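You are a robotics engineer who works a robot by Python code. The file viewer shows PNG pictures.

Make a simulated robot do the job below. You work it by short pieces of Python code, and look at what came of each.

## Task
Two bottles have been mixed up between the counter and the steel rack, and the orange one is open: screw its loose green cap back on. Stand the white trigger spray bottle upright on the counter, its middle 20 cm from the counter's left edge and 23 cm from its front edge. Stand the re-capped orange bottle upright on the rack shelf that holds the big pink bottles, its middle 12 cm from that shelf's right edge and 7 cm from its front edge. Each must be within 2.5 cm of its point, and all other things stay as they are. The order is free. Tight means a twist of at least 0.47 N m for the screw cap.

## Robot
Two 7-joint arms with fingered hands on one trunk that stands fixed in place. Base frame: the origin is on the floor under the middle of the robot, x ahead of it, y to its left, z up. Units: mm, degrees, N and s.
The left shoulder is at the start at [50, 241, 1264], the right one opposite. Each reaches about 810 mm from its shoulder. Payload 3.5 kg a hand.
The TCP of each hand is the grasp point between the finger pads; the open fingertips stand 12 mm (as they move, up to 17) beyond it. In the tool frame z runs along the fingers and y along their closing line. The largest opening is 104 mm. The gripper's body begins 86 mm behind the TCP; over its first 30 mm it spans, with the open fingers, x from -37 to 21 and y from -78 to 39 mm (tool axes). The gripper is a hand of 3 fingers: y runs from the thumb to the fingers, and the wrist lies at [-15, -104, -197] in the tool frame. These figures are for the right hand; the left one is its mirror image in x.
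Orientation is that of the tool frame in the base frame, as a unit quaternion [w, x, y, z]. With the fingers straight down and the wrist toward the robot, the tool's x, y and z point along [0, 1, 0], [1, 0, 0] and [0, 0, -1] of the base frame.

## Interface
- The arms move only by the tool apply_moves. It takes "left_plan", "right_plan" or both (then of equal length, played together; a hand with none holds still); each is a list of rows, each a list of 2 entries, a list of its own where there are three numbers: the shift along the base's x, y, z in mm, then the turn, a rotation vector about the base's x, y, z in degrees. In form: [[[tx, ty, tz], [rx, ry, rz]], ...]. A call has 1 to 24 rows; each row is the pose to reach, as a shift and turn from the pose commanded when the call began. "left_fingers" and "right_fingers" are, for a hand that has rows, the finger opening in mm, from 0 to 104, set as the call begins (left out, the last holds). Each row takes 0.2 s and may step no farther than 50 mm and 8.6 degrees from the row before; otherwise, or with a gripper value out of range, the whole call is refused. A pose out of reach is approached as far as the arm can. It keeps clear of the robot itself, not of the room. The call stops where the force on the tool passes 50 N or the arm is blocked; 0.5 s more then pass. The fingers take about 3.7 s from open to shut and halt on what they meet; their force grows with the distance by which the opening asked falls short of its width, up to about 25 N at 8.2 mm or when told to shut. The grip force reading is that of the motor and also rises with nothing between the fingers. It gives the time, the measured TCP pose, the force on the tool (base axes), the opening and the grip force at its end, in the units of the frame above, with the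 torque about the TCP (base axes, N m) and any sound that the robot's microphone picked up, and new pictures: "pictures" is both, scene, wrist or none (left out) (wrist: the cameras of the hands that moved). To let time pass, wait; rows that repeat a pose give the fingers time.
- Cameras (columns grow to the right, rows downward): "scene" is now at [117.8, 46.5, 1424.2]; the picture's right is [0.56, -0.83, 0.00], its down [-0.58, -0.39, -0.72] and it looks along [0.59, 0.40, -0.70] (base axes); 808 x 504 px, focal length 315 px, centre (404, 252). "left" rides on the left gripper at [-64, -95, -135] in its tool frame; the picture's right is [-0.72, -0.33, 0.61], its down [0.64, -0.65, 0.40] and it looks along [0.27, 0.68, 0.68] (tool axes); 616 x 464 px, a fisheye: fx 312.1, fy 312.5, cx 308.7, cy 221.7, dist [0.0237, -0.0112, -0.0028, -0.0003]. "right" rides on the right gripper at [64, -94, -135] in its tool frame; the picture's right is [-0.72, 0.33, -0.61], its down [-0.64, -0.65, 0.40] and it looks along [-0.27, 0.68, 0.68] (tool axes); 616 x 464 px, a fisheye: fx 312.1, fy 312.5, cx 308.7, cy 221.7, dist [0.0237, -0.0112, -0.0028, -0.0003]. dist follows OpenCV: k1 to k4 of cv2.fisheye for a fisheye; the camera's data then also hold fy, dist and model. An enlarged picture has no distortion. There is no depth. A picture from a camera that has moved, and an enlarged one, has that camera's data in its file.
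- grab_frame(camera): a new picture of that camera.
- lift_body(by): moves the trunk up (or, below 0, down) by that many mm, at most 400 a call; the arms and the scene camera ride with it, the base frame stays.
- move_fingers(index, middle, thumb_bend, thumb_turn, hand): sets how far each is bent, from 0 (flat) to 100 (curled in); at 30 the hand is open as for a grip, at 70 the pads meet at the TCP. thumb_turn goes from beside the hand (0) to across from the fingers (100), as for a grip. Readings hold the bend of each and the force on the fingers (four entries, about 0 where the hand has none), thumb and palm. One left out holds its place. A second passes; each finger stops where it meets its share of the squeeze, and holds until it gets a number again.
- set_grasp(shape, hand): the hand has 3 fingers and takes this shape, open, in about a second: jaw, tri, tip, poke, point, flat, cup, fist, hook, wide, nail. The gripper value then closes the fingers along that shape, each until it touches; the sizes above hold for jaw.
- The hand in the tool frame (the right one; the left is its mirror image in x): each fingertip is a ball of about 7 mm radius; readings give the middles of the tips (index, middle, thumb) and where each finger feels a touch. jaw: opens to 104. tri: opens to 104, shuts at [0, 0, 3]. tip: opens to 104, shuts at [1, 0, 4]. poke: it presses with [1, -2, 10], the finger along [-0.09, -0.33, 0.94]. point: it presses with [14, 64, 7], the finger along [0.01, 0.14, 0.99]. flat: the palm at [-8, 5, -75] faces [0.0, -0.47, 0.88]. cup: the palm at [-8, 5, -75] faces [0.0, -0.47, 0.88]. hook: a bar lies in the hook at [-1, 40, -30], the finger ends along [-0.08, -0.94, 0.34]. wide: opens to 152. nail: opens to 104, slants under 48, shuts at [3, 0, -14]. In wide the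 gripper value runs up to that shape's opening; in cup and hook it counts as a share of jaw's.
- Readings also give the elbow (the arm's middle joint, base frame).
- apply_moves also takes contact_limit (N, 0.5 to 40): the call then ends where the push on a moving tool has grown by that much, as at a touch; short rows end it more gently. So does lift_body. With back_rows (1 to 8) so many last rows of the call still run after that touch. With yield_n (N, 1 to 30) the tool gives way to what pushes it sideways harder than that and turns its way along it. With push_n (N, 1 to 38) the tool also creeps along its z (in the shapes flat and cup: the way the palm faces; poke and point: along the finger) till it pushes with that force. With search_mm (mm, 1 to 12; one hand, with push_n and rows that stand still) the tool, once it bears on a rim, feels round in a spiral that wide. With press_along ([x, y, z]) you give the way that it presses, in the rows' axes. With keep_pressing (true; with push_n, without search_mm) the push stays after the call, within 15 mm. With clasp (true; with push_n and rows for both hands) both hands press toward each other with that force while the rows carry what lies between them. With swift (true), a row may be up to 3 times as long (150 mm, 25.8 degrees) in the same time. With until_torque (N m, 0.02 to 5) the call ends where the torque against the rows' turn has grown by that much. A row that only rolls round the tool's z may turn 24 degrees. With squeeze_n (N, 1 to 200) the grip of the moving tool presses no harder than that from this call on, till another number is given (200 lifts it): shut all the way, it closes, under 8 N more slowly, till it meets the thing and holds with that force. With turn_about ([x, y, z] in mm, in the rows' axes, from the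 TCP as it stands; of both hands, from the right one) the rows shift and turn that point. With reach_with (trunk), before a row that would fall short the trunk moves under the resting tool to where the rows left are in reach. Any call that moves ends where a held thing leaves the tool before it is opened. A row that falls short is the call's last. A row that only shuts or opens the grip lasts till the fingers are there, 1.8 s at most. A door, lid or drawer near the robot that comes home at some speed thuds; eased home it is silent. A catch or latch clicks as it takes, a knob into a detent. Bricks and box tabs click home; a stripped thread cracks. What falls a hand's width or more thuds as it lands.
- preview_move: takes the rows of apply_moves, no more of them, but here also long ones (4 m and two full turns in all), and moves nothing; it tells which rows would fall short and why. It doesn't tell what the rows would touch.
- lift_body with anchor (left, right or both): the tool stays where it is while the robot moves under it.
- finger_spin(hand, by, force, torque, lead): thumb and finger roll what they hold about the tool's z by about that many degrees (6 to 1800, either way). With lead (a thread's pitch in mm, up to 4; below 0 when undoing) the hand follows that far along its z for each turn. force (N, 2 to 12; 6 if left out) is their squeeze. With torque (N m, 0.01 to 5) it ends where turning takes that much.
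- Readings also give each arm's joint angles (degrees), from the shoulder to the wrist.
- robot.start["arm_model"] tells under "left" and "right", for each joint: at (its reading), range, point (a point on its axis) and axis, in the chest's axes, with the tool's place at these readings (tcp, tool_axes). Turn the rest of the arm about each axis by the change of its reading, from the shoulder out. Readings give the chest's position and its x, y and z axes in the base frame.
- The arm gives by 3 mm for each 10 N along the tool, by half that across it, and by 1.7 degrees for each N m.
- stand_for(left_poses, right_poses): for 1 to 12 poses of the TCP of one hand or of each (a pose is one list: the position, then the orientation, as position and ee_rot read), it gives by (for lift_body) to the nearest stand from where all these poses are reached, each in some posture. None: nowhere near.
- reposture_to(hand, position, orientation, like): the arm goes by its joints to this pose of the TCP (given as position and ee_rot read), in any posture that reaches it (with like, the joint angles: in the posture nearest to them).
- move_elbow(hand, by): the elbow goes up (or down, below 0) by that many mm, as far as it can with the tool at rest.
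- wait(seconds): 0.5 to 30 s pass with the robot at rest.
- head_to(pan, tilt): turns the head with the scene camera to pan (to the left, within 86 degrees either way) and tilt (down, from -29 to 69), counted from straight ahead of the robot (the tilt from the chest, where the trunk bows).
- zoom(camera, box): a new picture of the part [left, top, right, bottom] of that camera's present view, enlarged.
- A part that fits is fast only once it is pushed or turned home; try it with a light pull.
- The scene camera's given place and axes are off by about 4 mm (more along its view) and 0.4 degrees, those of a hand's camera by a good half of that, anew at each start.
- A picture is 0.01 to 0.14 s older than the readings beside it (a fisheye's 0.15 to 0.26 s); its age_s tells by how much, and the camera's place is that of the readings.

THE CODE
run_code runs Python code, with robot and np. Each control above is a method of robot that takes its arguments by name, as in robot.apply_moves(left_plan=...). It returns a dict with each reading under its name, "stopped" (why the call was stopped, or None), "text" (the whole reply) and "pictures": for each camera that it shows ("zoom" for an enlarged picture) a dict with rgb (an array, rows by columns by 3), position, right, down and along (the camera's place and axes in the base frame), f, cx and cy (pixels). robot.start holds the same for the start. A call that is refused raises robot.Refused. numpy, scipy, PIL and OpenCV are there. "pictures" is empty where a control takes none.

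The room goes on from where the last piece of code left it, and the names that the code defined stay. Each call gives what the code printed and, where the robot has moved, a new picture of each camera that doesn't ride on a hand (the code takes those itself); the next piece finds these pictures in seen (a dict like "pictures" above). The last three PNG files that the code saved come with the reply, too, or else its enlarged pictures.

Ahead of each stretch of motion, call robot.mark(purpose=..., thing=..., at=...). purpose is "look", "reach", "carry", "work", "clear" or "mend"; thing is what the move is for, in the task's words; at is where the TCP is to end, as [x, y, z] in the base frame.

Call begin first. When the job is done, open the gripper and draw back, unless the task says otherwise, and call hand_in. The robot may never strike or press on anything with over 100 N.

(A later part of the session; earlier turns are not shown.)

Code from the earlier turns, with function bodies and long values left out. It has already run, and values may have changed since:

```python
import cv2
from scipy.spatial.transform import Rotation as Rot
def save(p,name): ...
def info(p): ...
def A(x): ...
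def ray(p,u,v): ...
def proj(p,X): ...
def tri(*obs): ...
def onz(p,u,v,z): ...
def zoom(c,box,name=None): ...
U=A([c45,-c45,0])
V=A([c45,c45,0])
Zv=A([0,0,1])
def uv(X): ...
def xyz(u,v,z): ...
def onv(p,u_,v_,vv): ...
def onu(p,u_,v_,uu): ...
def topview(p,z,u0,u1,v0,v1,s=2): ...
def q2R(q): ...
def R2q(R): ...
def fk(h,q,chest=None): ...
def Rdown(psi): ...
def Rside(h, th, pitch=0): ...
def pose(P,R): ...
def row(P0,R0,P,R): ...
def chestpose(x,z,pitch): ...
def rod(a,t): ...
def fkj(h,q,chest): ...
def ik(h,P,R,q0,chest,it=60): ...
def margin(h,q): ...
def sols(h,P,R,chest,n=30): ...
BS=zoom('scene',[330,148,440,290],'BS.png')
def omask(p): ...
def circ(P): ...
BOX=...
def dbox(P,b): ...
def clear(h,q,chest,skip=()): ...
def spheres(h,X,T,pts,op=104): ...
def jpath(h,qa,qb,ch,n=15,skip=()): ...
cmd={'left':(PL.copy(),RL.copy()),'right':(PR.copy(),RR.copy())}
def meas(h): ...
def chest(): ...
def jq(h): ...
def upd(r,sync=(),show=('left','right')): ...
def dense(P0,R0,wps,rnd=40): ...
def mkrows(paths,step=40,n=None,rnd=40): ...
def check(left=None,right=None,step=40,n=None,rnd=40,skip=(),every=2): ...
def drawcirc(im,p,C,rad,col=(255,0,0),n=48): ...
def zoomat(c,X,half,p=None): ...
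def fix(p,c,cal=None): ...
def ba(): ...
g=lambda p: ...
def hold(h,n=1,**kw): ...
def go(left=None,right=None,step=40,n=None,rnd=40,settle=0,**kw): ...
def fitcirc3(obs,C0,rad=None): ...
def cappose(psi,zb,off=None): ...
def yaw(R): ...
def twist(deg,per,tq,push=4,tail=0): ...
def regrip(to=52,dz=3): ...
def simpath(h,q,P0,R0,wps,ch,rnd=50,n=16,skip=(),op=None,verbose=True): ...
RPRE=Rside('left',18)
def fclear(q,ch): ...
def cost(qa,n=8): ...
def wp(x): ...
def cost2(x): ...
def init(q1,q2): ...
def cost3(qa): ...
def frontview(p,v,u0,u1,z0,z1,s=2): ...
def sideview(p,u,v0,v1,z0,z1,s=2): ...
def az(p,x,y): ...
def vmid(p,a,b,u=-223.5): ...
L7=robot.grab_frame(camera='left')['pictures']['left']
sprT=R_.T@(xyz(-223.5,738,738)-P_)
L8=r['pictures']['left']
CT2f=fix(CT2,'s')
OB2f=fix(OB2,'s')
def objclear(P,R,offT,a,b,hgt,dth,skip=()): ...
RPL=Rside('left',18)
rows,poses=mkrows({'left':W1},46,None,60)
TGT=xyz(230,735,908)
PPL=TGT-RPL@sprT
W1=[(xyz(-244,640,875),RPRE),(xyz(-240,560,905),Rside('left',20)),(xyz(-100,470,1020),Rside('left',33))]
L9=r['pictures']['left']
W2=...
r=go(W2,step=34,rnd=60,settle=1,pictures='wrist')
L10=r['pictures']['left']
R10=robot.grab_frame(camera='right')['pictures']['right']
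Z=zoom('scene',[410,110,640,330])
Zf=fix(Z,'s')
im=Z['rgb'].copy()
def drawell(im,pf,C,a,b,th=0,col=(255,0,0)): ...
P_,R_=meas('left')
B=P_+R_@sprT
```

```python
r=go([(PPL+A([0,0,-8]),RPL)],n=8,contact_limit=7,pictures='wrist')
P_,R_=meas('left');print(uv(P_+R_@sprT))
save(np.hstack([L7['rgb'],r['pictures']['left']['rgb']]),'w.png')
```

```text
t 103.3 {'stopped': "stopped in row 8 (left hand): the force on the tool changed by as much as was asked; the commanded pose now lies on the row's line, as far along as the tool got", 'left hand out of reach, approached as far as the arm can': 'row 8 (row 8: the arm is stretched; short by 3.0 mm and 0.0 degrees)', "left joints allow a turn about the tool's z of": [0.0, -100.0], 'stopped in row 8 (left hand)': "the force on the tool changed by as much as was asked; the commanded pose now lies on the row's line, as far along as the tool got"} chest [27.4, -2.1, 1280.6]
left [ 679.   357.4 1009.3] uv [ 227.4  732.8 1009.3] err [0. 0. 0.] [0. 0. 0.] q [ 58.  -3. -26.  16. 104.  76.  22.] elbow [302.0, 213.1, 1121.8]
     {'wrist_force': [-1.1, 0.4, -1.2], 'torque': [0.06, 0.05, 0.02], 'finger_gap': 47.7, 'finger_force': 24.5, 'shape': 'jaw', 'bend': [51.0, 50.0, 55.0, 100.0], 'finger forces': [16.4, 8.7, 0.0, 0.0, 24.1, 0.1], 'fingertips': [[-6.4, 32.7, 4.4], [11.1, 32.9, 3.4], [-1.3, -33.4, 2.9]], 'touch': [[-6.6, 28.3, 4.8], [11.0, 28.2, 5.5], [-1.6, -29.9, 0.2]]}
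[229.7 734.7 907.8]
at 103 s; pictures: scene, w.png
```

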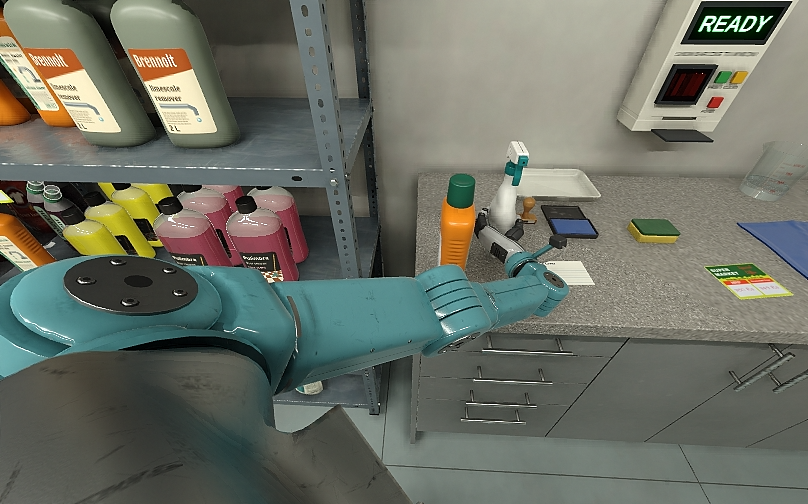

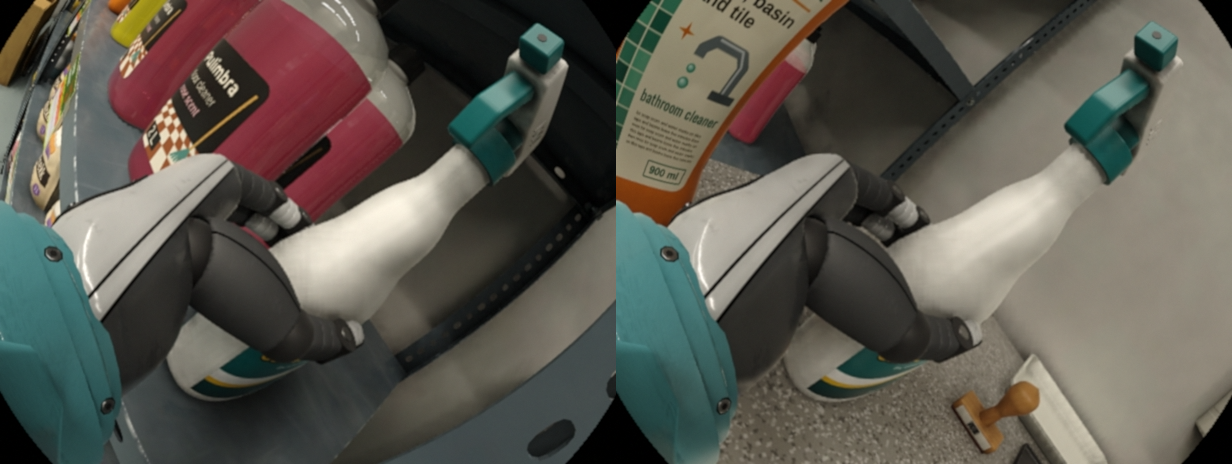

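```python
robot.mark(purpose='clear',thing='white trigger spray bottle',at=xyz(235,620,1020).round().tolist())
r=hold('left',1,left_fingers=86)
if r['left_finger_gap']<80: r=hold('left',1,left_fingers=86)
cmd['left']=meas('left')
# orange bottle from the picture taken before
print('cap top',circ([uv(onz(OB2f,x-808+200,y,1174.5)) for x,y in [(983,56),(1077,57),(1030,30)]]))
print('cap bottom',circ([uv(onz(OB2f,x-808+200,y,1136)) for x,y in [(973,126),(1071,130),(1020,157)]]))
print('patch',uv(onz(OB2f,988-608,424,966)),'rib',uv(onz(OB2f,996-608,369,1013)),'before',uv(onz(fix(BS,'s'),414,409,966)),uv(onz(fix(BS,'s'),411,351,1013)))
OR=xyz(104,591.5,908);RO=Rside('left',15);PO=OR+A([0,0,152])-RO[:,2]*4;PPO=PO-RO[:,2]*82
W3=[(xyz(226,650,1012),RPL),(xyz(240,580,1025),RPL),(xyz(225,470,1045),Rside('left',25)),(xyz(110,462,1058),Rside('left',22)),(PPO,RO)]
BOX['spray']=((199,261),(683,790),(908,1180))
check(W3,step=36,rnd=40,every=1,skip=('spray',))
```

```text
t 105.8 {'stopped': None, "left joints allow a turn about the tool's z of": [0.0, -100.0]} chest [27.4, -2.1, 1280.7]
left [ 677.9  357.8 1009.5] uv [ 226.3  732.4 1009.5] err [-1.1  0.4  0.2] [ 0.1  0.1 -0.3] q [ 58.  -4. -26.  14. 104.  76.  23.] elbow [306.1, 209.2, 1126.3]
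     {'wrist_force': [0.8, 0.0, 0.1], 'mean force': [0.14, -0.14, -0.22], 'torque': [-0.03, 0.01, 0.0], 'finger_gap': 86.1, 'finger_force': 0.1, 'shape': 'jaw', 'bend': [37.0, 37.0, 37.0, 98.0], 'finger forces': [0.0, 0.1, 0.1, 0.0, 0.0, 0.0], 'fingertips': [[-6.0, 50.3, 3.7], [11.4, 49.2, 4.1], [-0.5, -51.8, 3.0]]}
cap top (array([104.3, 597.6,  22.1]), 0.0)
cap bottom (array([105.1, 591.5,  23.8]), 0.0)
patch [103.  552.7 966. ] rib [ 102.3  549.4 1013. ] before [102.9 550.6 966. ] [ 102.7  548.6 1013. ]
rows 15 every row is in reach
left fingertips at the last pose, as now bent (base frame): [[398.0, 345.0, 1063.0], [398.0, 345.0, 1046.0], [448.0, 256.0, 1058.0]]
  left 0 [ 226.  719. 1010.] [ 50.  -1. -25.  32. 105.  79.  14.] 0 (29, 'finger', 'orange')
  left 1 [ 226.  692. 1011.] [ 44.  -1. -25.  44. 105.  82.   8.] 0 (17, 'finger', 'orange')
  left 2 [ 227.  659. 1013.] [ 39.  -1. -26.  53. 103.  86.   4.] 0 (17, 'finger', 'orange')
  left 3 [ 231.  627. 1017.] [ 35.  -3. -28.  60. 102.  89.   1.] 0 (21, 'finger', 'orange')
  left 4 [ 236.  594. 1022.] [ 32.  -4. -30.  65. 100.  93.  -2.] 0 (26, 'finger', 'orange')
  left 5 [ 237.  562. 1028.] [ 29.  -5. -32.  72.  98.  95.  -5.] 0 (27, 'finger', 'orange')
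  left 6 [ 233.  530. 1034.] [ 24.  -5. -35.  79.  96.  96.  -8.] 0 (25, 'finger', 'orange')
  left 7 [ 228.  498. 1040.] [ 20.  -5. -38.  86.  94.  98. -11.] 0 (33, 'finger', 'orange')
  left 8 [ 213.  476. 1045.] [ 16.  -4. -40.  92.  93.  99. -14.] 0 (33, 'finger', 'orange')
  left 9 [ 186.  467. 1049.] [ 12.  -1. -41. 100.  92. 100. -16.] 0 (32, 'finger', 'orange')
  left 10 [ 154.  465. 1053.] [  8.   2. -41. 107.  91. 100. -18.] 0 (35, 'finger', 'orange')
  left 11 [ 123.  468. 1056.] [  5.   5. -40. 112.  91. 101. -19.] 0 (34, 'finger', 'orange')
  left 12 [  99.  483. 1059.] [  4.   7. -37. 114.  92. 102. -20.] 0 (32, 'finger', 'orange')
  left 13 [  87.  500. 1060.] [  5.   8. -34. 114.  93. 102. -20.] 0 (34, 'finger', 'orange')
  left 14 [  82.  508. 1060.] [  5.   9. -33. 114.  94. 102. -20.] 0 (37, 'finger', 'orange')
at 106 s; pictures: scene
```

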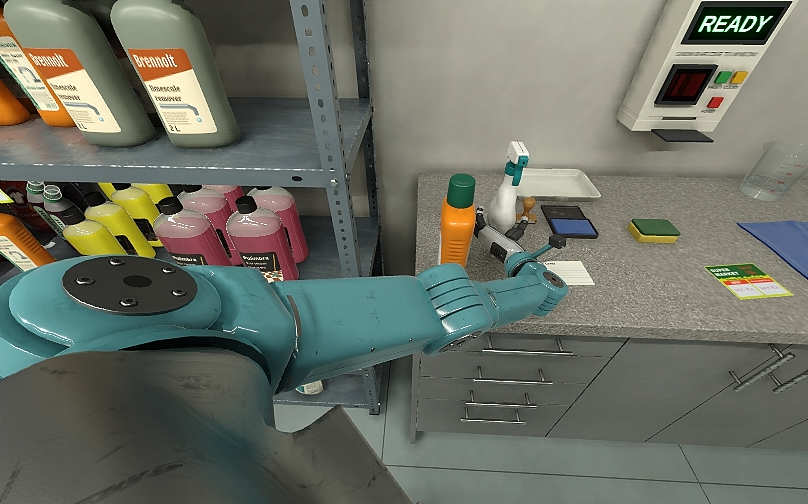

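```python
r=go([(xyz(230,660,1013),RPL),(xyz(238,620,1020),RPL)],step=30,rnd=30)
assert not r['stopped']
robot.mark(purpose='reach',thing='orange bottle',at=PO.round().tolist())
r=go([(xyz(243,560,1030),Rside('left',20)),(xyz(225,468,1045),Rside('left',25)),(xyz(110,462,1058),Rside('left',22)),(PPO,RO)],step=36,rnd=40,settle=1,left_fingers=92,pictures='wrist')
L11=r['pictures']['left'];L11f=fix(L11,'l');save(L11,'w.png')
Z=zoom('scene',[400,125,600,325]);Zf=fix(Z,'s');im=Z['rgb'].copy()
drawell(im,Zf,TGT+10*Zv,29.5,51);drawcirc(im,Zf,TGT+7*V+206*Zv,16);drawcirc(im,Zf,OR+228*Zv,23.5,(0,0,255));save(im,'a.png')
save(frontview(L11f,591,0,260,900,1220,2.5),'b.png')
```

```text
t 107.4 {'stopped': None, "left joints allow a turn about the tool's z of": [190.0, -110.0]} chest [27.3, -2.0, 1280.9]
left [ 610.2  267.6 1016.4] uv [ 242.3  620.7 1016.4] err [ 3.5 -2.5 -3.6] [-0.4 -0.1 -0.3] q [ 39.  -1. -36.  57. 109.  94.   3.] elbow [235.6, 215.0, 1045.0]
     {'wrist_force': [0.9, -0.2, -0.5], 'torque': [0.01, -0.01, -0.02], 'finger_gap': 86.1, 'finger_force': 0.1, 'shape': 'jaw', 'bend': [37.0, 37.0, 37.0, 98.0], 'finger forces': [0.0, 0.0, 0.1, 0.1, 0.0, 0.0], 'fingertips': [[-6.0, 50.3, 3.7], [11.4, 49.2, 4.1], [-0.5, -51.8, 3.0]]}
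t 110.1 {'stopped': None, "left joints allow a turn about the tool's z of": [190.0, -90.0]} chest [27.2, -1.9, 1280.7]
left [ 418.8  299.9 1058.1] uv [  84.1  508.2 1058.1] err [ 1.5 -1.8 -1.9] [-0.3 -0.2 -0.2] q [  9.  12. -38. 113.  97. 108. -18.] elbow [91.4, 289.6, 987.1]
     {'wrist_force': [-0.1, -0.2, -0.2], 'torque': [-0.01, -0.01, -0.06], 'finger_gap': 91.0, 'finger_force': 0.1, 'shape': 'jaw', 'bend': [35.0, 35.0, 35.0, 98.0], 'finger forces': [0.0, 0.1, 0.1, 0.0, 0.1, 0.0], 'fingertips': [[-6.4, 53.4, 3.4], [11.0, 53.0, 4.1], [-0.3, -53.7, 3.1]]}
at 110 s; pictures: scene, w.png, a.png, b.png
```

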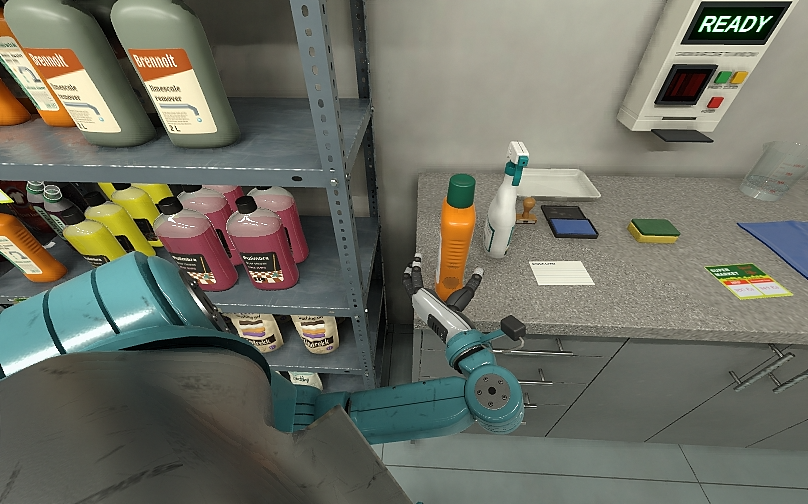

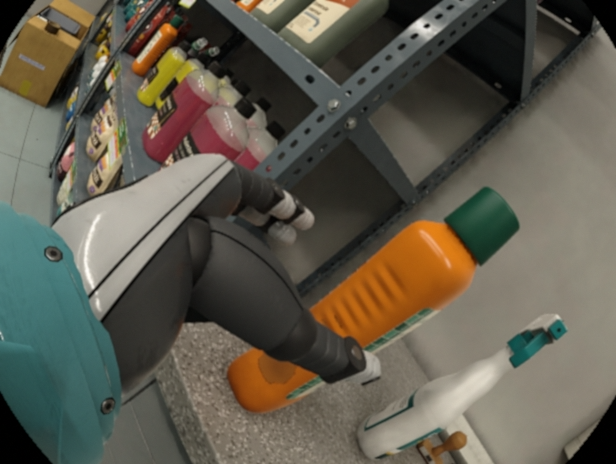

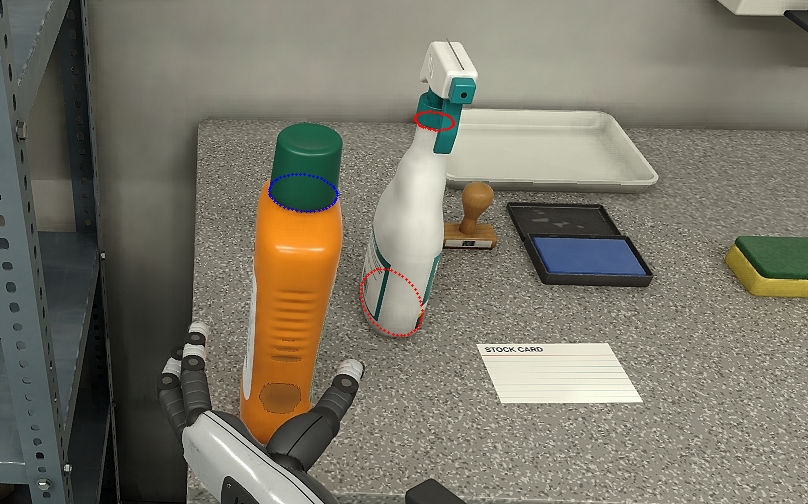

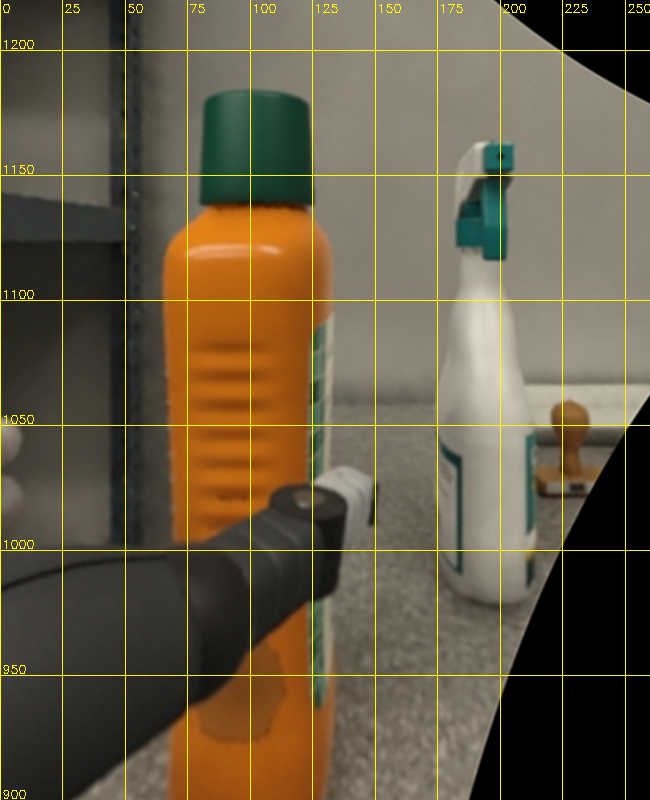

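```python
OR=xyz(103.7,591.5,908);PO=OR+A([0,0,152])-RO[:,2]*4-U*1.2
r=go([(PO,RO)],n=5,left_fingers=82)
assert not r['stopped'] and max(r['left_finger forces'])<1
r=hold('left',1,left_fingers=0)
if r['left_finger_force']<22: r=hold('left',1,left_fingers=0)
L12=robot.grab_frame(camera='left')['pictures']['left'];save(L12,'w.png')
Z=zoom('scene',[400,160,550,325]);Zf=fix(Z,'s');im=Z['rgb'].copy();drawcirc(im,Zf,OR+228*Zv,23.5,(0,0,255));save(im,'a.png')
SH=zoom('scene',[260,195,400,335]);SHf=fix(SH,'s');im=SH['rgb'].copy()
for a,b in (((-400,651),(-112,651)),((-112,651),(-112,1075))):
    q=proj(SHf,[xyz(*a,738),xyz(*b,738)]).round().astype(int);cv2.line(im,tuple(q[0].tolist()),tuple(q[1].tolist()),(255,0,0),1)
TG2=xyz(-232,721,738);drawcirc(im,SHf,TG2,25,(0,255,0));save(im,'b.png')
```

```text
t 111.6 {'stopped': None, "left joints allow a turn about the tool's z of": [190.0, -90.0]} chest [27.4, -1.9, 1280.1]
left [ 488.3  341.1 1056.3] uv [ 104.1  586.5 1056.3] err [ 1.  -2.7 -3.7] [-0.3 -0.3 -0.1] q [ 15.  12. -28. 102. 104.  97. -16.] elbow [129.2, 288.4, 987.3]
     {'wrist_force': [-0.6, -0.1, -1.1], 'torque': [0.0, -0.02, 0.03], 'finger_gap': 81.5, 'finger_force': 0.0, 'shape': 'jaw', 'bend': [39.0, 39.0, 39.0, 98.0], 'finger forces': [0.0, 0.1, 0.0, 0.0, 0.0, 0.1], 'fingertips': [[-6.3, 48.7, 4.4], [10.6, 48.1, 3.6], [-0.1, -49.3, 3.0]]}
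t 113.5 {'stopped': None, "left joints allow a turn about the tool's z of": [190.0, -90.0]} chest [27.4, -2.0, 1280.1]
left [ 489.9  343.6 1056.1] uv [ 103.4  589.4 1056.1] err [ 2.6 -0.2 -3.9] [-0.3 -0.3 -0.1] q [ 16.  12. -28. 102. 104.  97. -16.] elbow [127.8, 286.1, 993.7]
     {'wrist_force': [-0.5, -0.8, 1.8], 'mean force': [0.05, 0.26, 0.19], 'torque': [0.07, 0.0, 0.03], 'finger_gap': 49.3, 'finger_force': 24.7, 'shape': 'jaw', 'bend': [50.0, 50.0, 52.0, 100.0], 'finger forces': [15.8, 8.2, 0.1, 0.0, 24.3, 0.0], 'fingertips': [[-4.8, 33.3, 4.0], [10.8, 33.1, 3.6], [0.0, -34.4, 2.7]], 'touch': [[-5.2, 28.6, 3.8], [11.1, 29.2, 4.5], [-0.1, -30.7, 2.3]]}
at 113 s; pictures: scene, w.png, a.png, b.png
```

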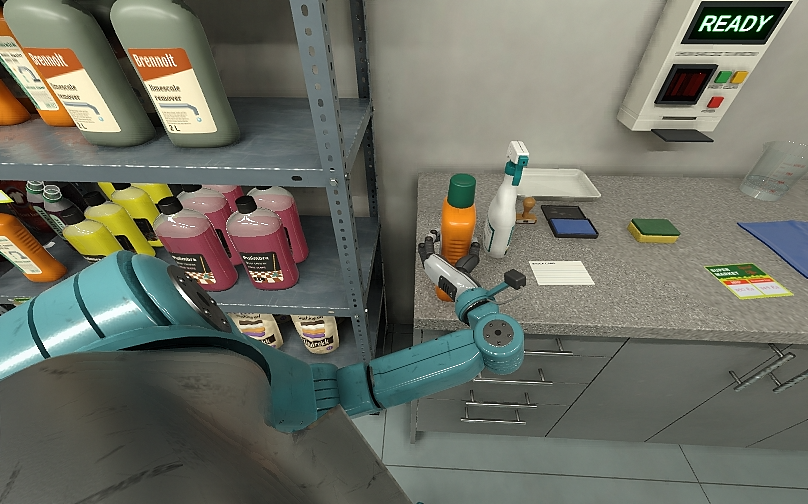

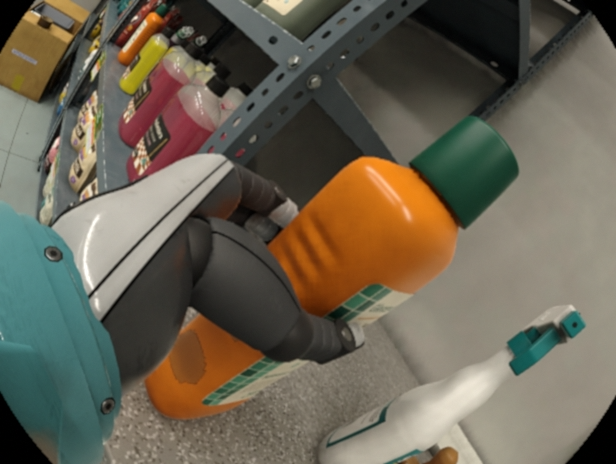

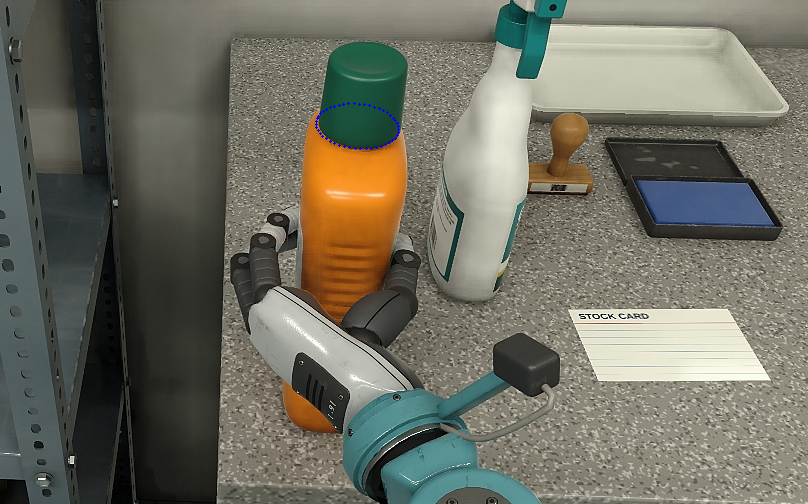

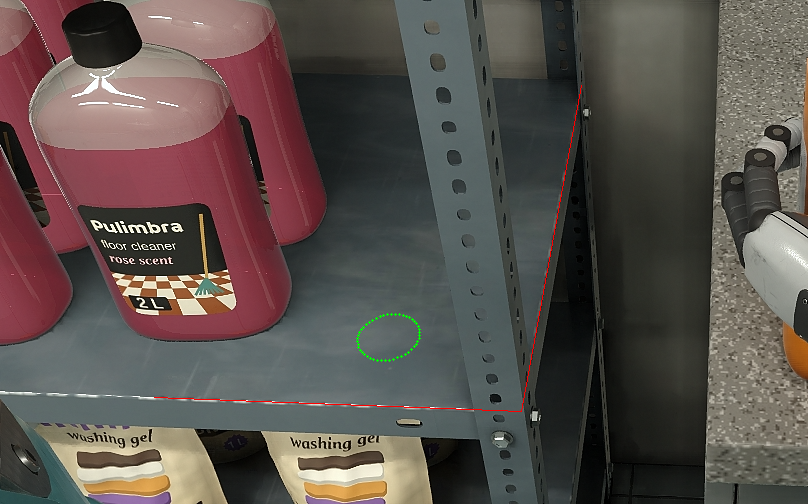

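```python
P_,R_=meas('left');orT=R_.T@(xyz(104.8,592,908)-P_);print(orT)
for k in ('orange','neck'): BOX.pop(k,None)
RP2=Rside('left',17);PP2=TG2-RP2@orT
robot.mark(purpose='carry',thing='orange bottle',at=PP2.round().tolist())
r=go([(xyz(99,585,1086),RO)],n=3,settle=1,pictures='wrist')
L13=r['pictures']['left'];save(np.hstack([L12['rgb'],L13['rgb']]),'w.png')
W4=[(xyz(-45,545,1082),Rside('left',22)),(xyz(-160,545,965),Rside('left',22)),(xyz(-246,565,918),Rside('left',18)),(xyz(-244,655,914),RP2),(PP2+A([0,0,16]),RP2)]
check(W4,step=34,rnd=50,every=2)
rows,poses=mkrows({'left':W4},34,None,50)
print([objclear(P,R,orT,32,55,270,12) for P,R in poses['left']])
```

```text
[148.10644235   0.55392642   2.55081164]
t 114.8 {'stopped': None, "left joints allow a turn about the tool's z of": [190.0, -80.0]} chest [27.7, 0.6, 1279.6]
left [ 486.5  343.  1081.5] uv [ 101.5  586.5 1081.5] err [ 2.8 -0.7 -4.5] [-0.6 -0.2 -0.2] q [ 16.  12. -27. 107. 104.  98. -21.] elbow [130.7, 286.6, 992.3]
     {'wrist_force': [-0.4, 0.3, -7.5], 'torque': [-0.01, 0.07, -0.01], 'finger_gap': 48.0, 'finger_force': 25.4, 'shape': 'jaw', 'bend': [51.0, 50.0, 53.0, 100.0], 'finger forces': [15.3, 9.5, 0.0, 0.1, 25.0, 0.0], 'fingertips': [[-5.5, 32.2, 5.2], [12.0, 33.1, 3.9], [3.3, -34.0, 2.7]], 'touch': [[-5.0, 28.1, 4.7], [11.8, 28.8, 3.8], [1.3, -30.3, 2.2]]}
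rows 19 every row is in reach
left fingertips at the last pose, as now bent (base frame): [[335.0, 701.0, 905.0], [334.0, 702.0, 888.0], [365.0, 642.0, 897.0]]
  left 0 [  86.  581. 1086.] [ 14.  13. -27. 111. 104.  98. -23.] 0 (119, 'finger', 'spray')
  left 2 [  29.  566. 1084.] [  2.  21. -24. 124. 107.  97. -22.] 0 (89, 'finger', 'post')
  left 4 [ -33.  550. 1077.] [-13.  30. -19. 134. 110.  95. -15.] 0 (62, 'finger', 'post')
  left 6 [ -84.  545. 1042.] [-27.  36. -14. 132. 111.  92.  -1.] 0 (62, 'finger', 'post')
  left 8 [-131.  545.  995.] [-35.  38. -11. 124. 111.  89.  14.] 0 (68, 'finger', 'post')
  left 10 [-182.  551.  954.] [-40.  39.  -8. 115. 111.  86.  27.] 0 (95, 'finger', 'post')
  left 12 [-231.  570.  926.] [-41.  40.  -6. 105. 113.  82.  36.] 0 (87, 'finger', 'post')
  left 14 [-244.  623.  915.] [-34.  43.  -4.  96. 117.  77.  38.] 0 (44, 'finger', 'post')
  left 16 [-238.  688.  908.] [-22.  44.  -6.  84. 119.  70.  38.] 0 (19, 'finger', 'post')
  left 18 [-232.  718.  902.] [-15.  44.  -8.  76. 119.  66.  38.] 0 (15, 'finger', 'pink')
[(30, 'counter'), (29, 'counter'), (28, 'counter'), (27, 'counter'), (37, 'counter'), (58, 'counter'), (53, 'post'), (46, 'post'), (45, 'post'), (43, 'post'), (44, 'post'), (54, 'post'), (46, 'shelf'), (32, 'shelf'), (29, 'shelf'), (26, 'shelf'), (22, 'shelf'), (18, 'shelf'), (16, 'shelf')]
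at 115 s; pictures: scene, w.png
```

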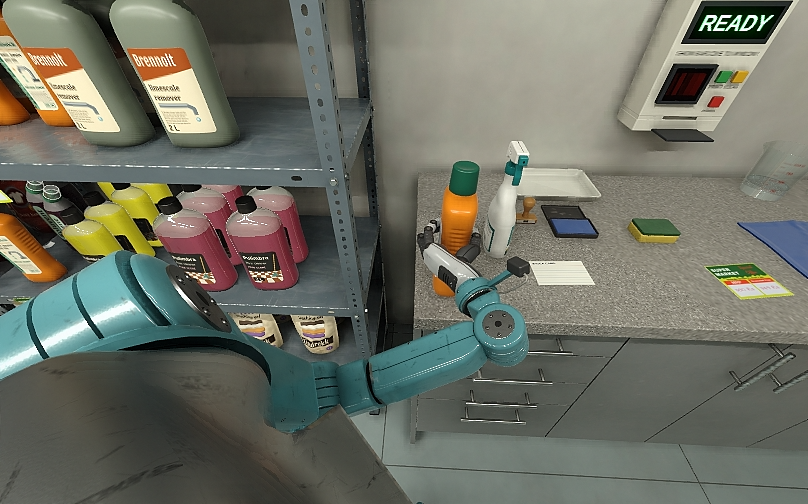

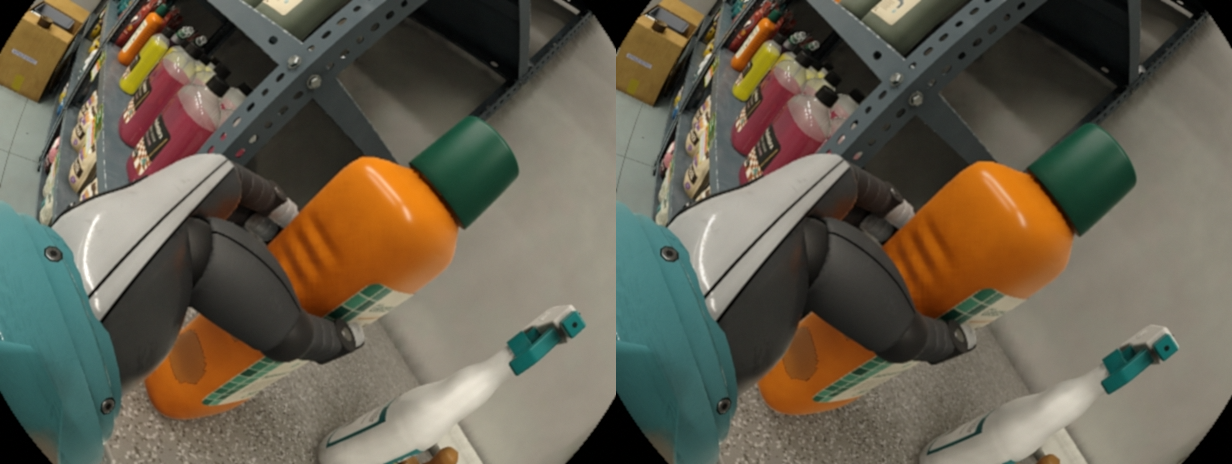

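```python
r=go(W4,step=32,rnd=50,settle=1,pictures='wrist')
L14=r['pictures']['left'];L14f=fix(L14,'l')
save(np.hstack([np.pad(L14['rgb'],((0,216),(0,0),(0,0))),frontview(L14f,721,-350,-130,700,1040,2)]),'w.png')
Z=zoom('scene',[260,195,400,335]);Zf=fix(Z,'s');im=Z['rgb'].copy();P_,R_=meas('left');B=P_+R_@orT;print(uv(B))
drawcirc(im,Zf,B+228*Zv,23.5,(0,0,255));drawcirc(im,Zf,TG2,25,(0,255,0));save(im,'a.png')
```

```text
t 119.6 {'stopped': None, "left joints allow a turn about the tool's z of": [60.0, -60.0]} chest [27.5, 1.0, 1280.0]
left [346.3 670.7 899.5] uv [-229.4  719.1  899.5] err [ 2.5 -1.5 -2.6] [-0.2 -0.4 -0.5] q [-14.  44.  -9.  75. 118.  65.  40.] elbow [4.4, 444.9, 1056.7]
     {'wrist_force': [-0.3, -0.1, -8.4], 'torque': [0.0, 0.05, 0.0], 'finger_gap': 47.6, 'finger_force': 25.5, 'shape': 'jaw', 'bend': [50.0, 50.0, 55.0, 100.0], 'finger forces': [15.4, 8.7, 0.0, 0.1, 24.2, 0.0], 'fingertips': [[-5.5, 32.2, 5.2], [12.0, 33.1, 3.9], [-0.6, -34.1, 3.6]], 'touch': [[-5.3, 29.1, 5.0], [12.0, 29.5, 5.2], [-0.4, -29.8, 1.4]]}
[-228.   722.   751.4]
at 120 s; pictures: scene, w.png, a.png
```

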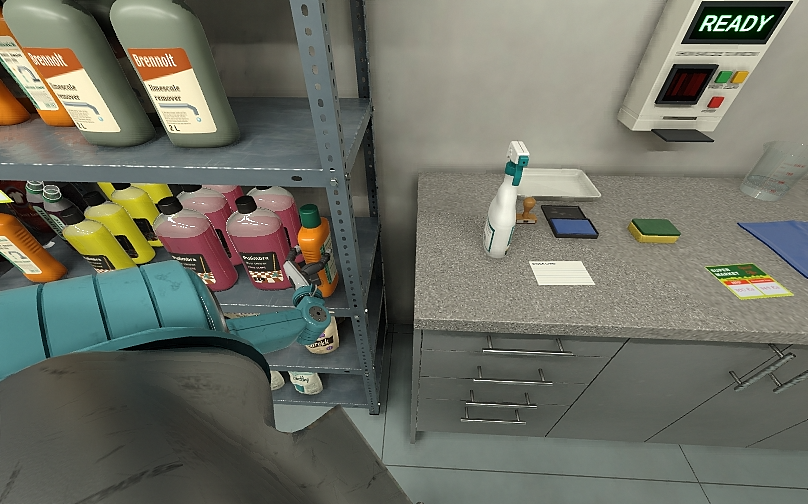

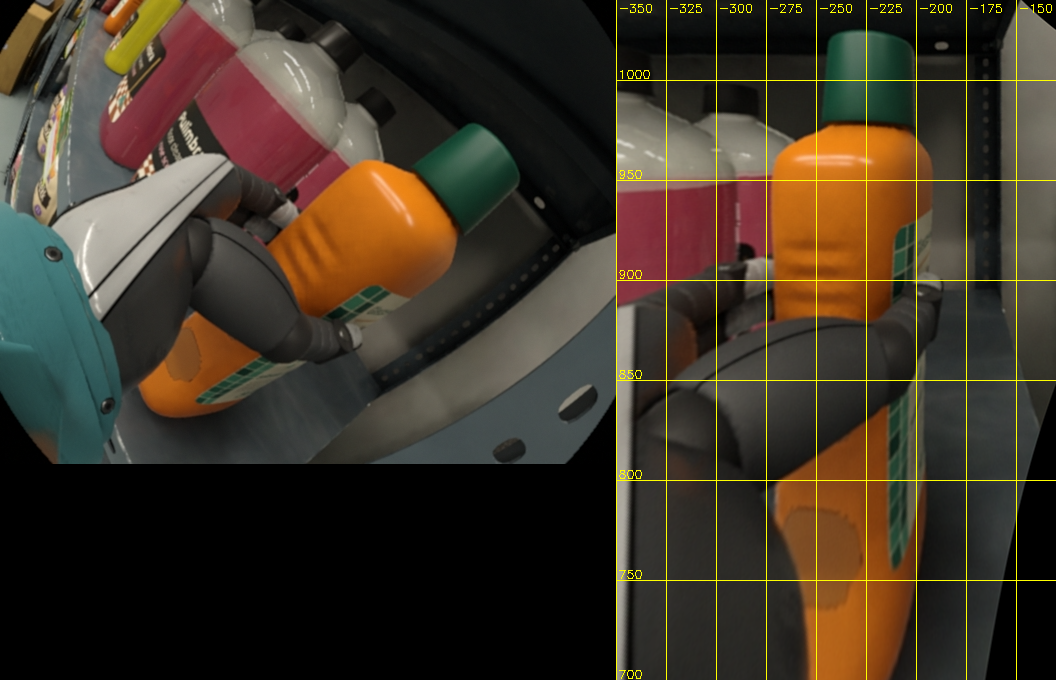

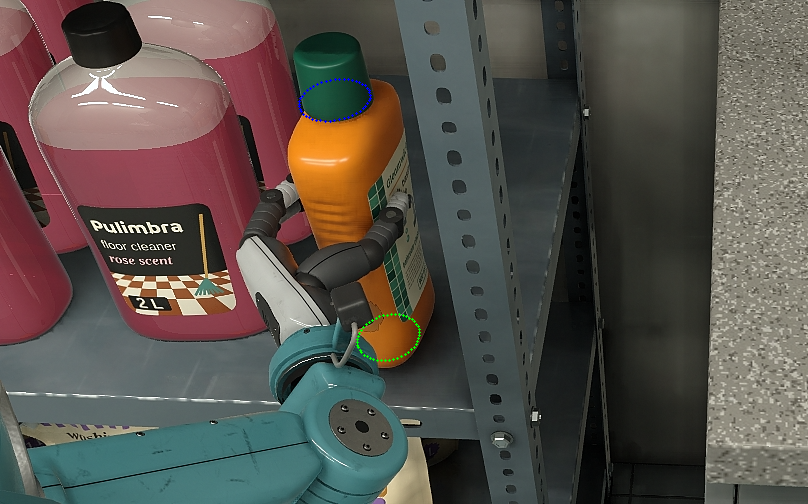

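```python
Rc=Rot.from_rotvec(V*np.radians(-1.2)).as_matrix()@RP2
r=go([(PP2-U*3.5-V*1+A([0,0,7]),Rc),(PP2-U*3.5-V*1+A([0,0,-10]),Rc)],n=9,rnd=0,contact_limit=7,pictures='wrist')
P_,R_=meas('left');print(uv(P_+R_@orT))
save(np.hstack([L12['rgb'],r['pictures']['left']['rgb']]),'w.png')
```

```text
t 121.6 {'stopped': "stopped in row 7 (left hand): the force on the tool changed by as much as was asked; the commanded pose now lies on the row's line, as far along as the tool got", "left joints allow a turn about the tool's z of": [50.0, -60.0], 'stopped in row 7 (left hand)': "the force on the tool changed by as much as was asked; the commanded pose now lies on the row's line, as far along as the tool got"} chest [27.2, -1.1, 1281.6]
left [341.7 672.2 887.5] uv [-233.7  716.9  887.5] err [0. 0. 0.] [0. 0. 0.] q [-12.  42.  -9.  71. 117.  64.  42.] elbow [7.0, 440.7, 1055.1]
     {'wrist_force': [-0.6, -1.2, -3.5], 'torque': [0.07, 0.08, 0.06], 'finger_gap': 47.4, 'finger_force': 24.8, 'shape': 'jaw', 'bend': [50.0, 50.0, 55.0, 100.0], 'finger forces': [15.4, 9.2, 0.0, 0.0, 24.8, 0.0], 'fingertips': [[-5.5, 32.2, 5.2], [10.9, 33.4, 4.4], [-0.6, -34.1, 3.6]], 'touch': [[-6.1, 29.2, 5.0], [11.2, 27.7, 5.5], [-0.6, -30.1, 2.0]]}
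[-229.5  719.6  739.5]
at 122 s; pictures: scene, w.png
```

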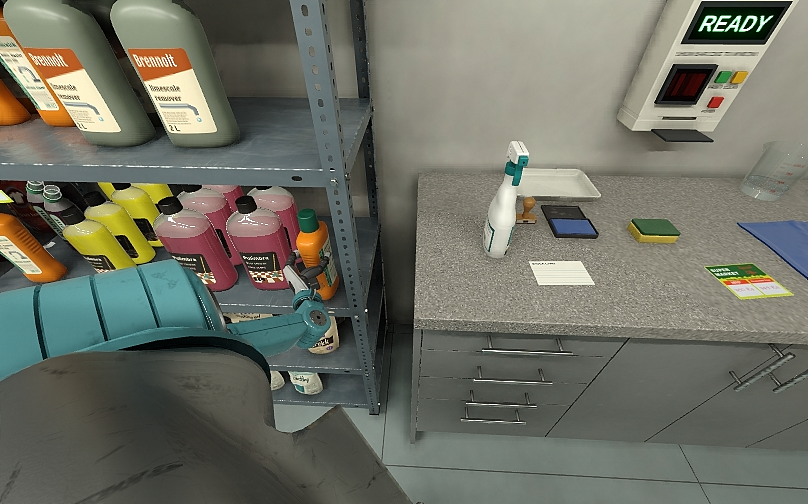

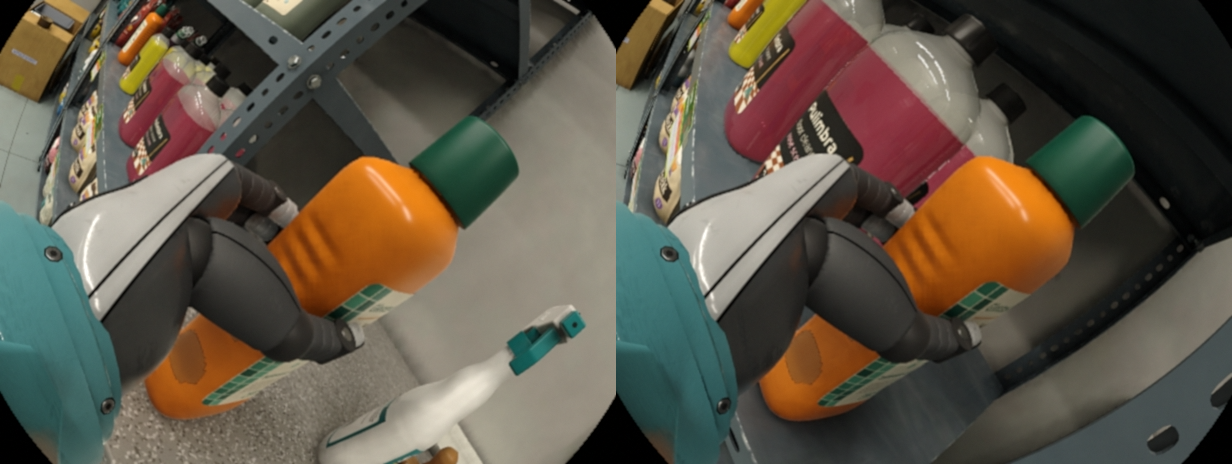

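```python
END=xyz(-255,520,900)
robot.mark(purpose='clear',thing='orange bottle',at=END.round().tolist())
r=robot.apply_moves(left_plan=[[[0,0,-1],[0,0,0]]]*6,left_fingers=84);upd(r,sync=['left'],show=['left'])
if r['left_finger_gap']<76: r=hold('left',1,left_fingers=84)
L15=robot.grab_frame(camera='left')['pictures']['left'];L15f=fix(L15,'l')
save(np.hstack([np.pad(L15['rgb'],((0,216),(0,0),(0,0))),frontview(L15f,721,-350,-130,700,1040,2)]),'w.png')
Z=zoom('scene',[260,195,400,335]);Zf=fix(Z,'s');im=Z['rgb'].copy()
drawcirc(im,Zf,TG2+228*Zv,23.5,(0,0,255));save(im,'a.png')
```

```text
t 123.8 {'stopped': None, "left joints allow a turn about the tool's z of": [50.0, -170.0]} chest [27.1, -1.1, 1281.7]
left [341.6 673.7 884.3] uv [-234.8  717.9  884.3] err [0. 0. 0.] [0. 0. 0.] q [-12.  42.  -9.  70. 116.  64.  43.] elbow [10.3, 436.5, 1052.5]
     {'wrist_force': [-0.2, -0.4, -0.1], 'mean force': [0.06, -0.56, -0.3], 'torque': [-0.03, -0.03, 0.01], 'finger_gap': 83.4, 'finger_force': 0.1, 'shape': 'jaw', 'bend': [38.0, 38.0, 39.0, 98.0], 'finger forces': [0.0, 0.0, 0.0, 0.0, 0.0, 0.0], 'fingertips': [[-5.6, 49.0, 3.9], [11.3, 48.7, 3.1], [0.4, -49.5, 2.7]]}
at 124 s; pictures: scene, w.png, a.png
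```

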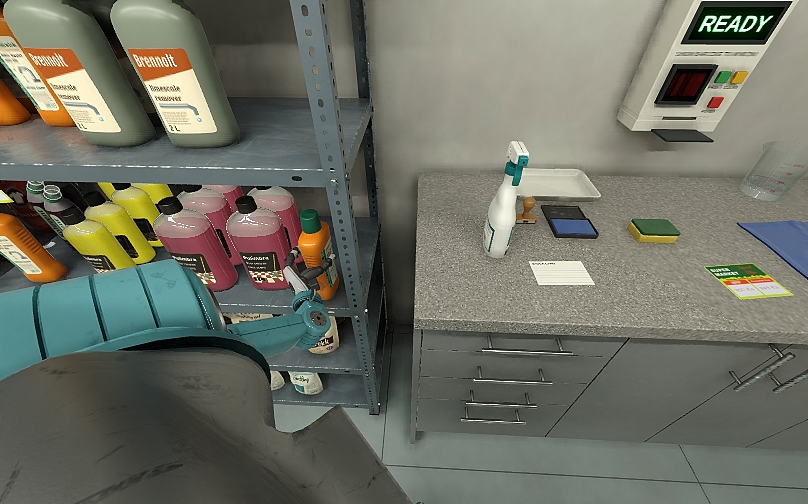

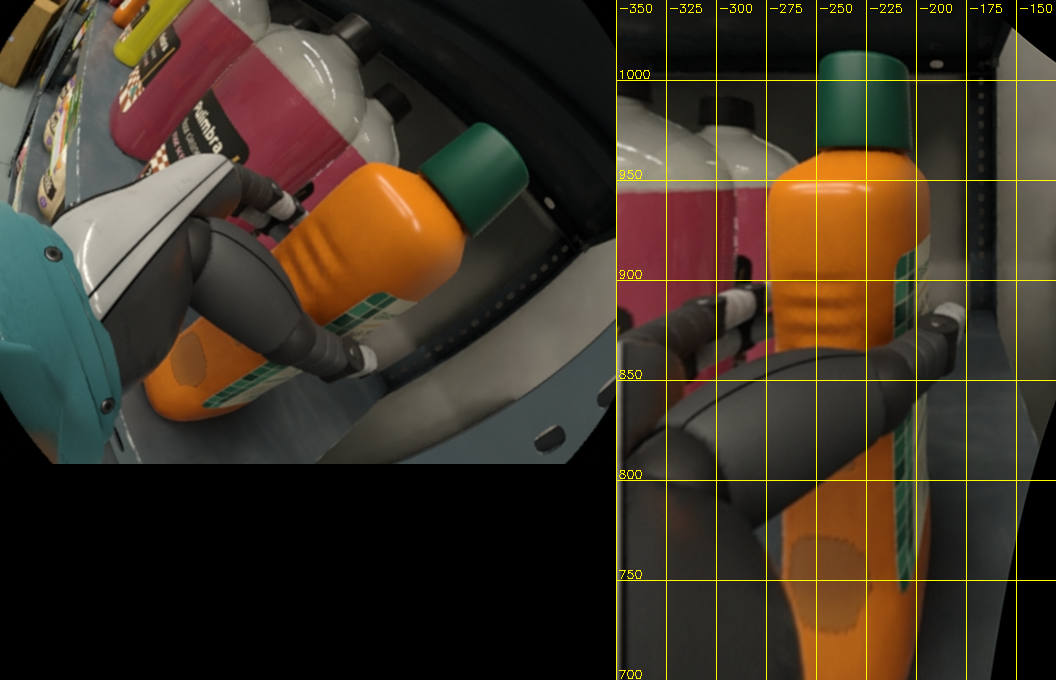

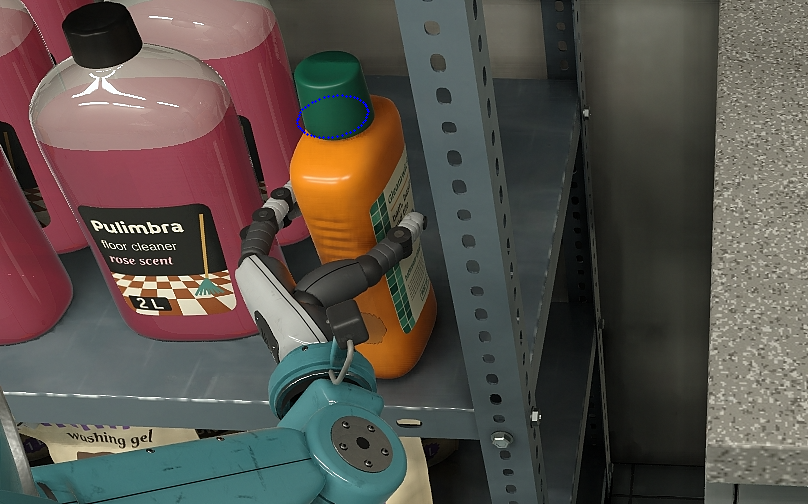

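```python
P_,R_=meas('left')
r=go([(xyz(-236,640,888),RP2),(END,Rside('left',20))],step=28,rnd=30,settle=1,pictures='wrist')
L16=r['pictures']['left'];L16f=fix(L16,'l')
FZ=zoom('scene',[260,195,400,335]);FZf=fix(FZ,'s');im=FZ['rgb'].copy();drawcirc(im,FZf,TG2+228*Zv,23.5,(0,0,255));save(im,'a.png')
FL=zoomat('left',TG2+A([0,0,240]),45,L16);FLf=fix(FL,'l');im=FL['rgb'].copy();drawcirc(im,FLf,TG2+228*Zv,23.5,(0,0,255))
save(np.hstack([np.pad(L16['rgb'],((0,152),(0,0),(0,0))),im]),'w.png')
FC=zoom('scene',[400,125,700,340]);FCf=fix(FC,'s');im=FC['rgb'].copy();drawell(im,FCf,TGT+10*Zv,29.5,51);drawcirc(im,FCf,TGT+7*V+206*Zv,16)
for a,b in (((30,505),(600,505)),((30,505),(30,1110))):
    q=proj(FCf,[xyz(*a,908),xyz(*b,908)]).round().astype(int);cv2.line(im,tuple(q[0].tolist()),tuple(q[1].tolist()),(255,0,0),1)
save(im,'b.png')
```

```text
t 126.3 {'stopped': None, "left joints allow a turn about the tool's z of": [250.0, -90.0]} chest [27.1, -1.1, 1281.9]
left [190.3 546.6 899.6] uv [-251.9  521.1  899.6] err [ 2.9 -1.4 -0.4] [ 0.2  0.1 -0.3] q [-45.  37.  -9. 100. 106.  84.  45.] elbow [-116.6, 419.6, 1099.4]
     {'wrist_force': [0.2, 0.8, 0.2], 'torque': [-0.01, -0.01, -0.01], 'finger_gap': 83.4, 'finger_force': 0.0, 'shape': 'jaw', 'bend': [38.0, 38.0, 39.0, 98.0], 'finger forces': [0.0, 0.0, 0.0, 0.0, 0.0, 0.1], 'fingertips': [[-5.6, 49.0, 3.9], [11.3, 48.7, 3.1], [0.4, -49.5, 2.7]]}
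at 126 s; pictures: scene, a.png, w.png, b.png
```

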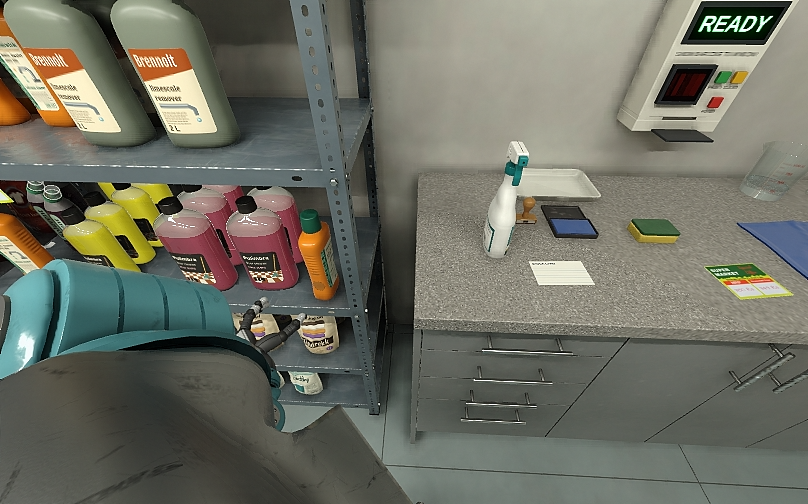

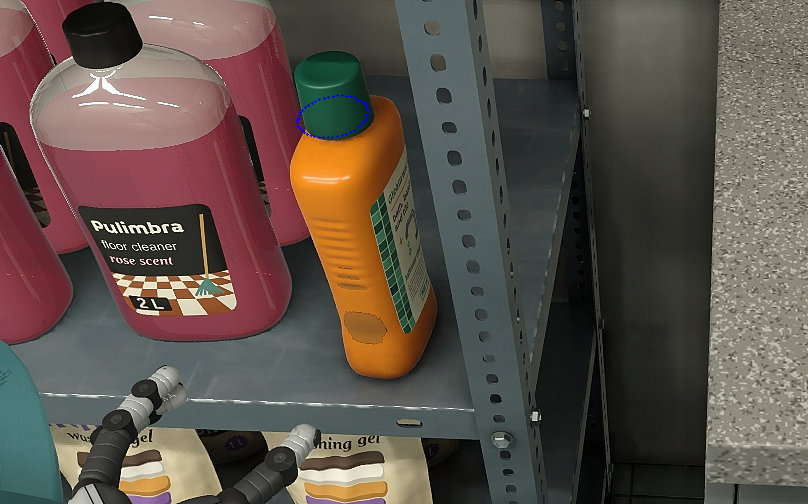

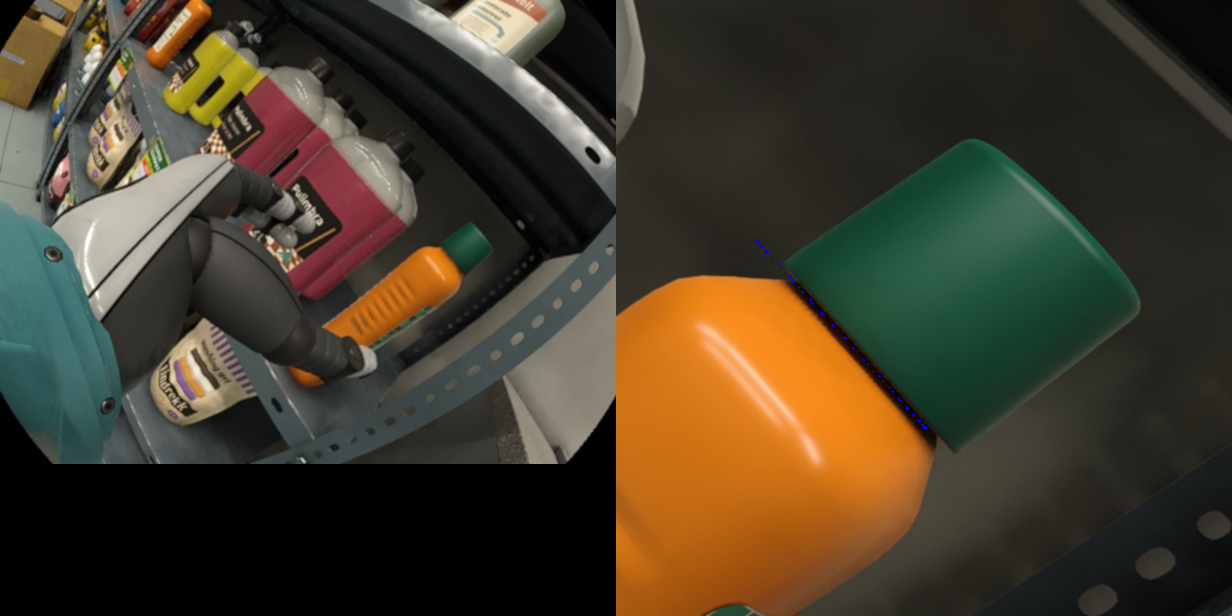

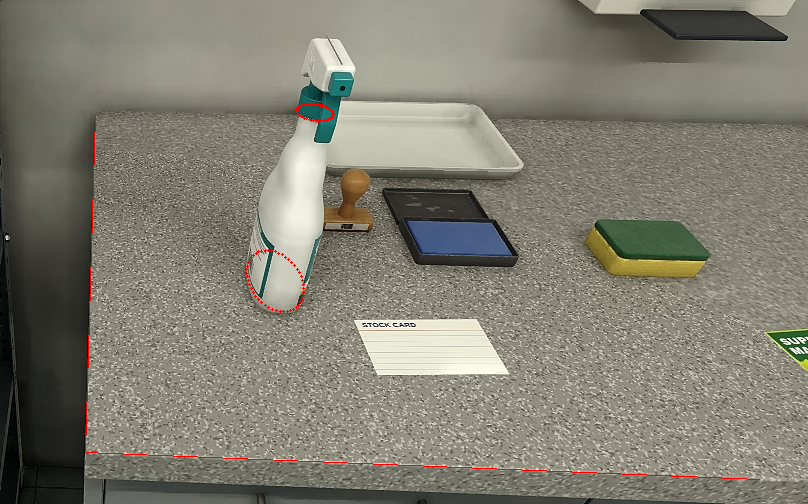

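```python
X,e=tri((FZf,337.5,116),(FLf,871-616,357));o=uv(X);print('orange',o,e,'from right edge',round(-112-o[0]),'from front',round(o[1]-651))
X,e=tri((FCf,342,88),(L11f,560,330));s=uv(X);print('spray nozzle',s,e,'middle from left edge',round(s[0]-1-30),'from front',round(s[1]+56-505))
```

```text
orange [-225.8  717.8  968. ] [1.6, 1.6] from right edge 114 from front 67
spray nozzle [ 223.7  674.4 1170.7] [1.3, 1.3] middle from left edge 193 from front 225
at 126 s; pictures: none, as the robot has not moved
```

Request:
hand_in()

```text
Handed in.
```

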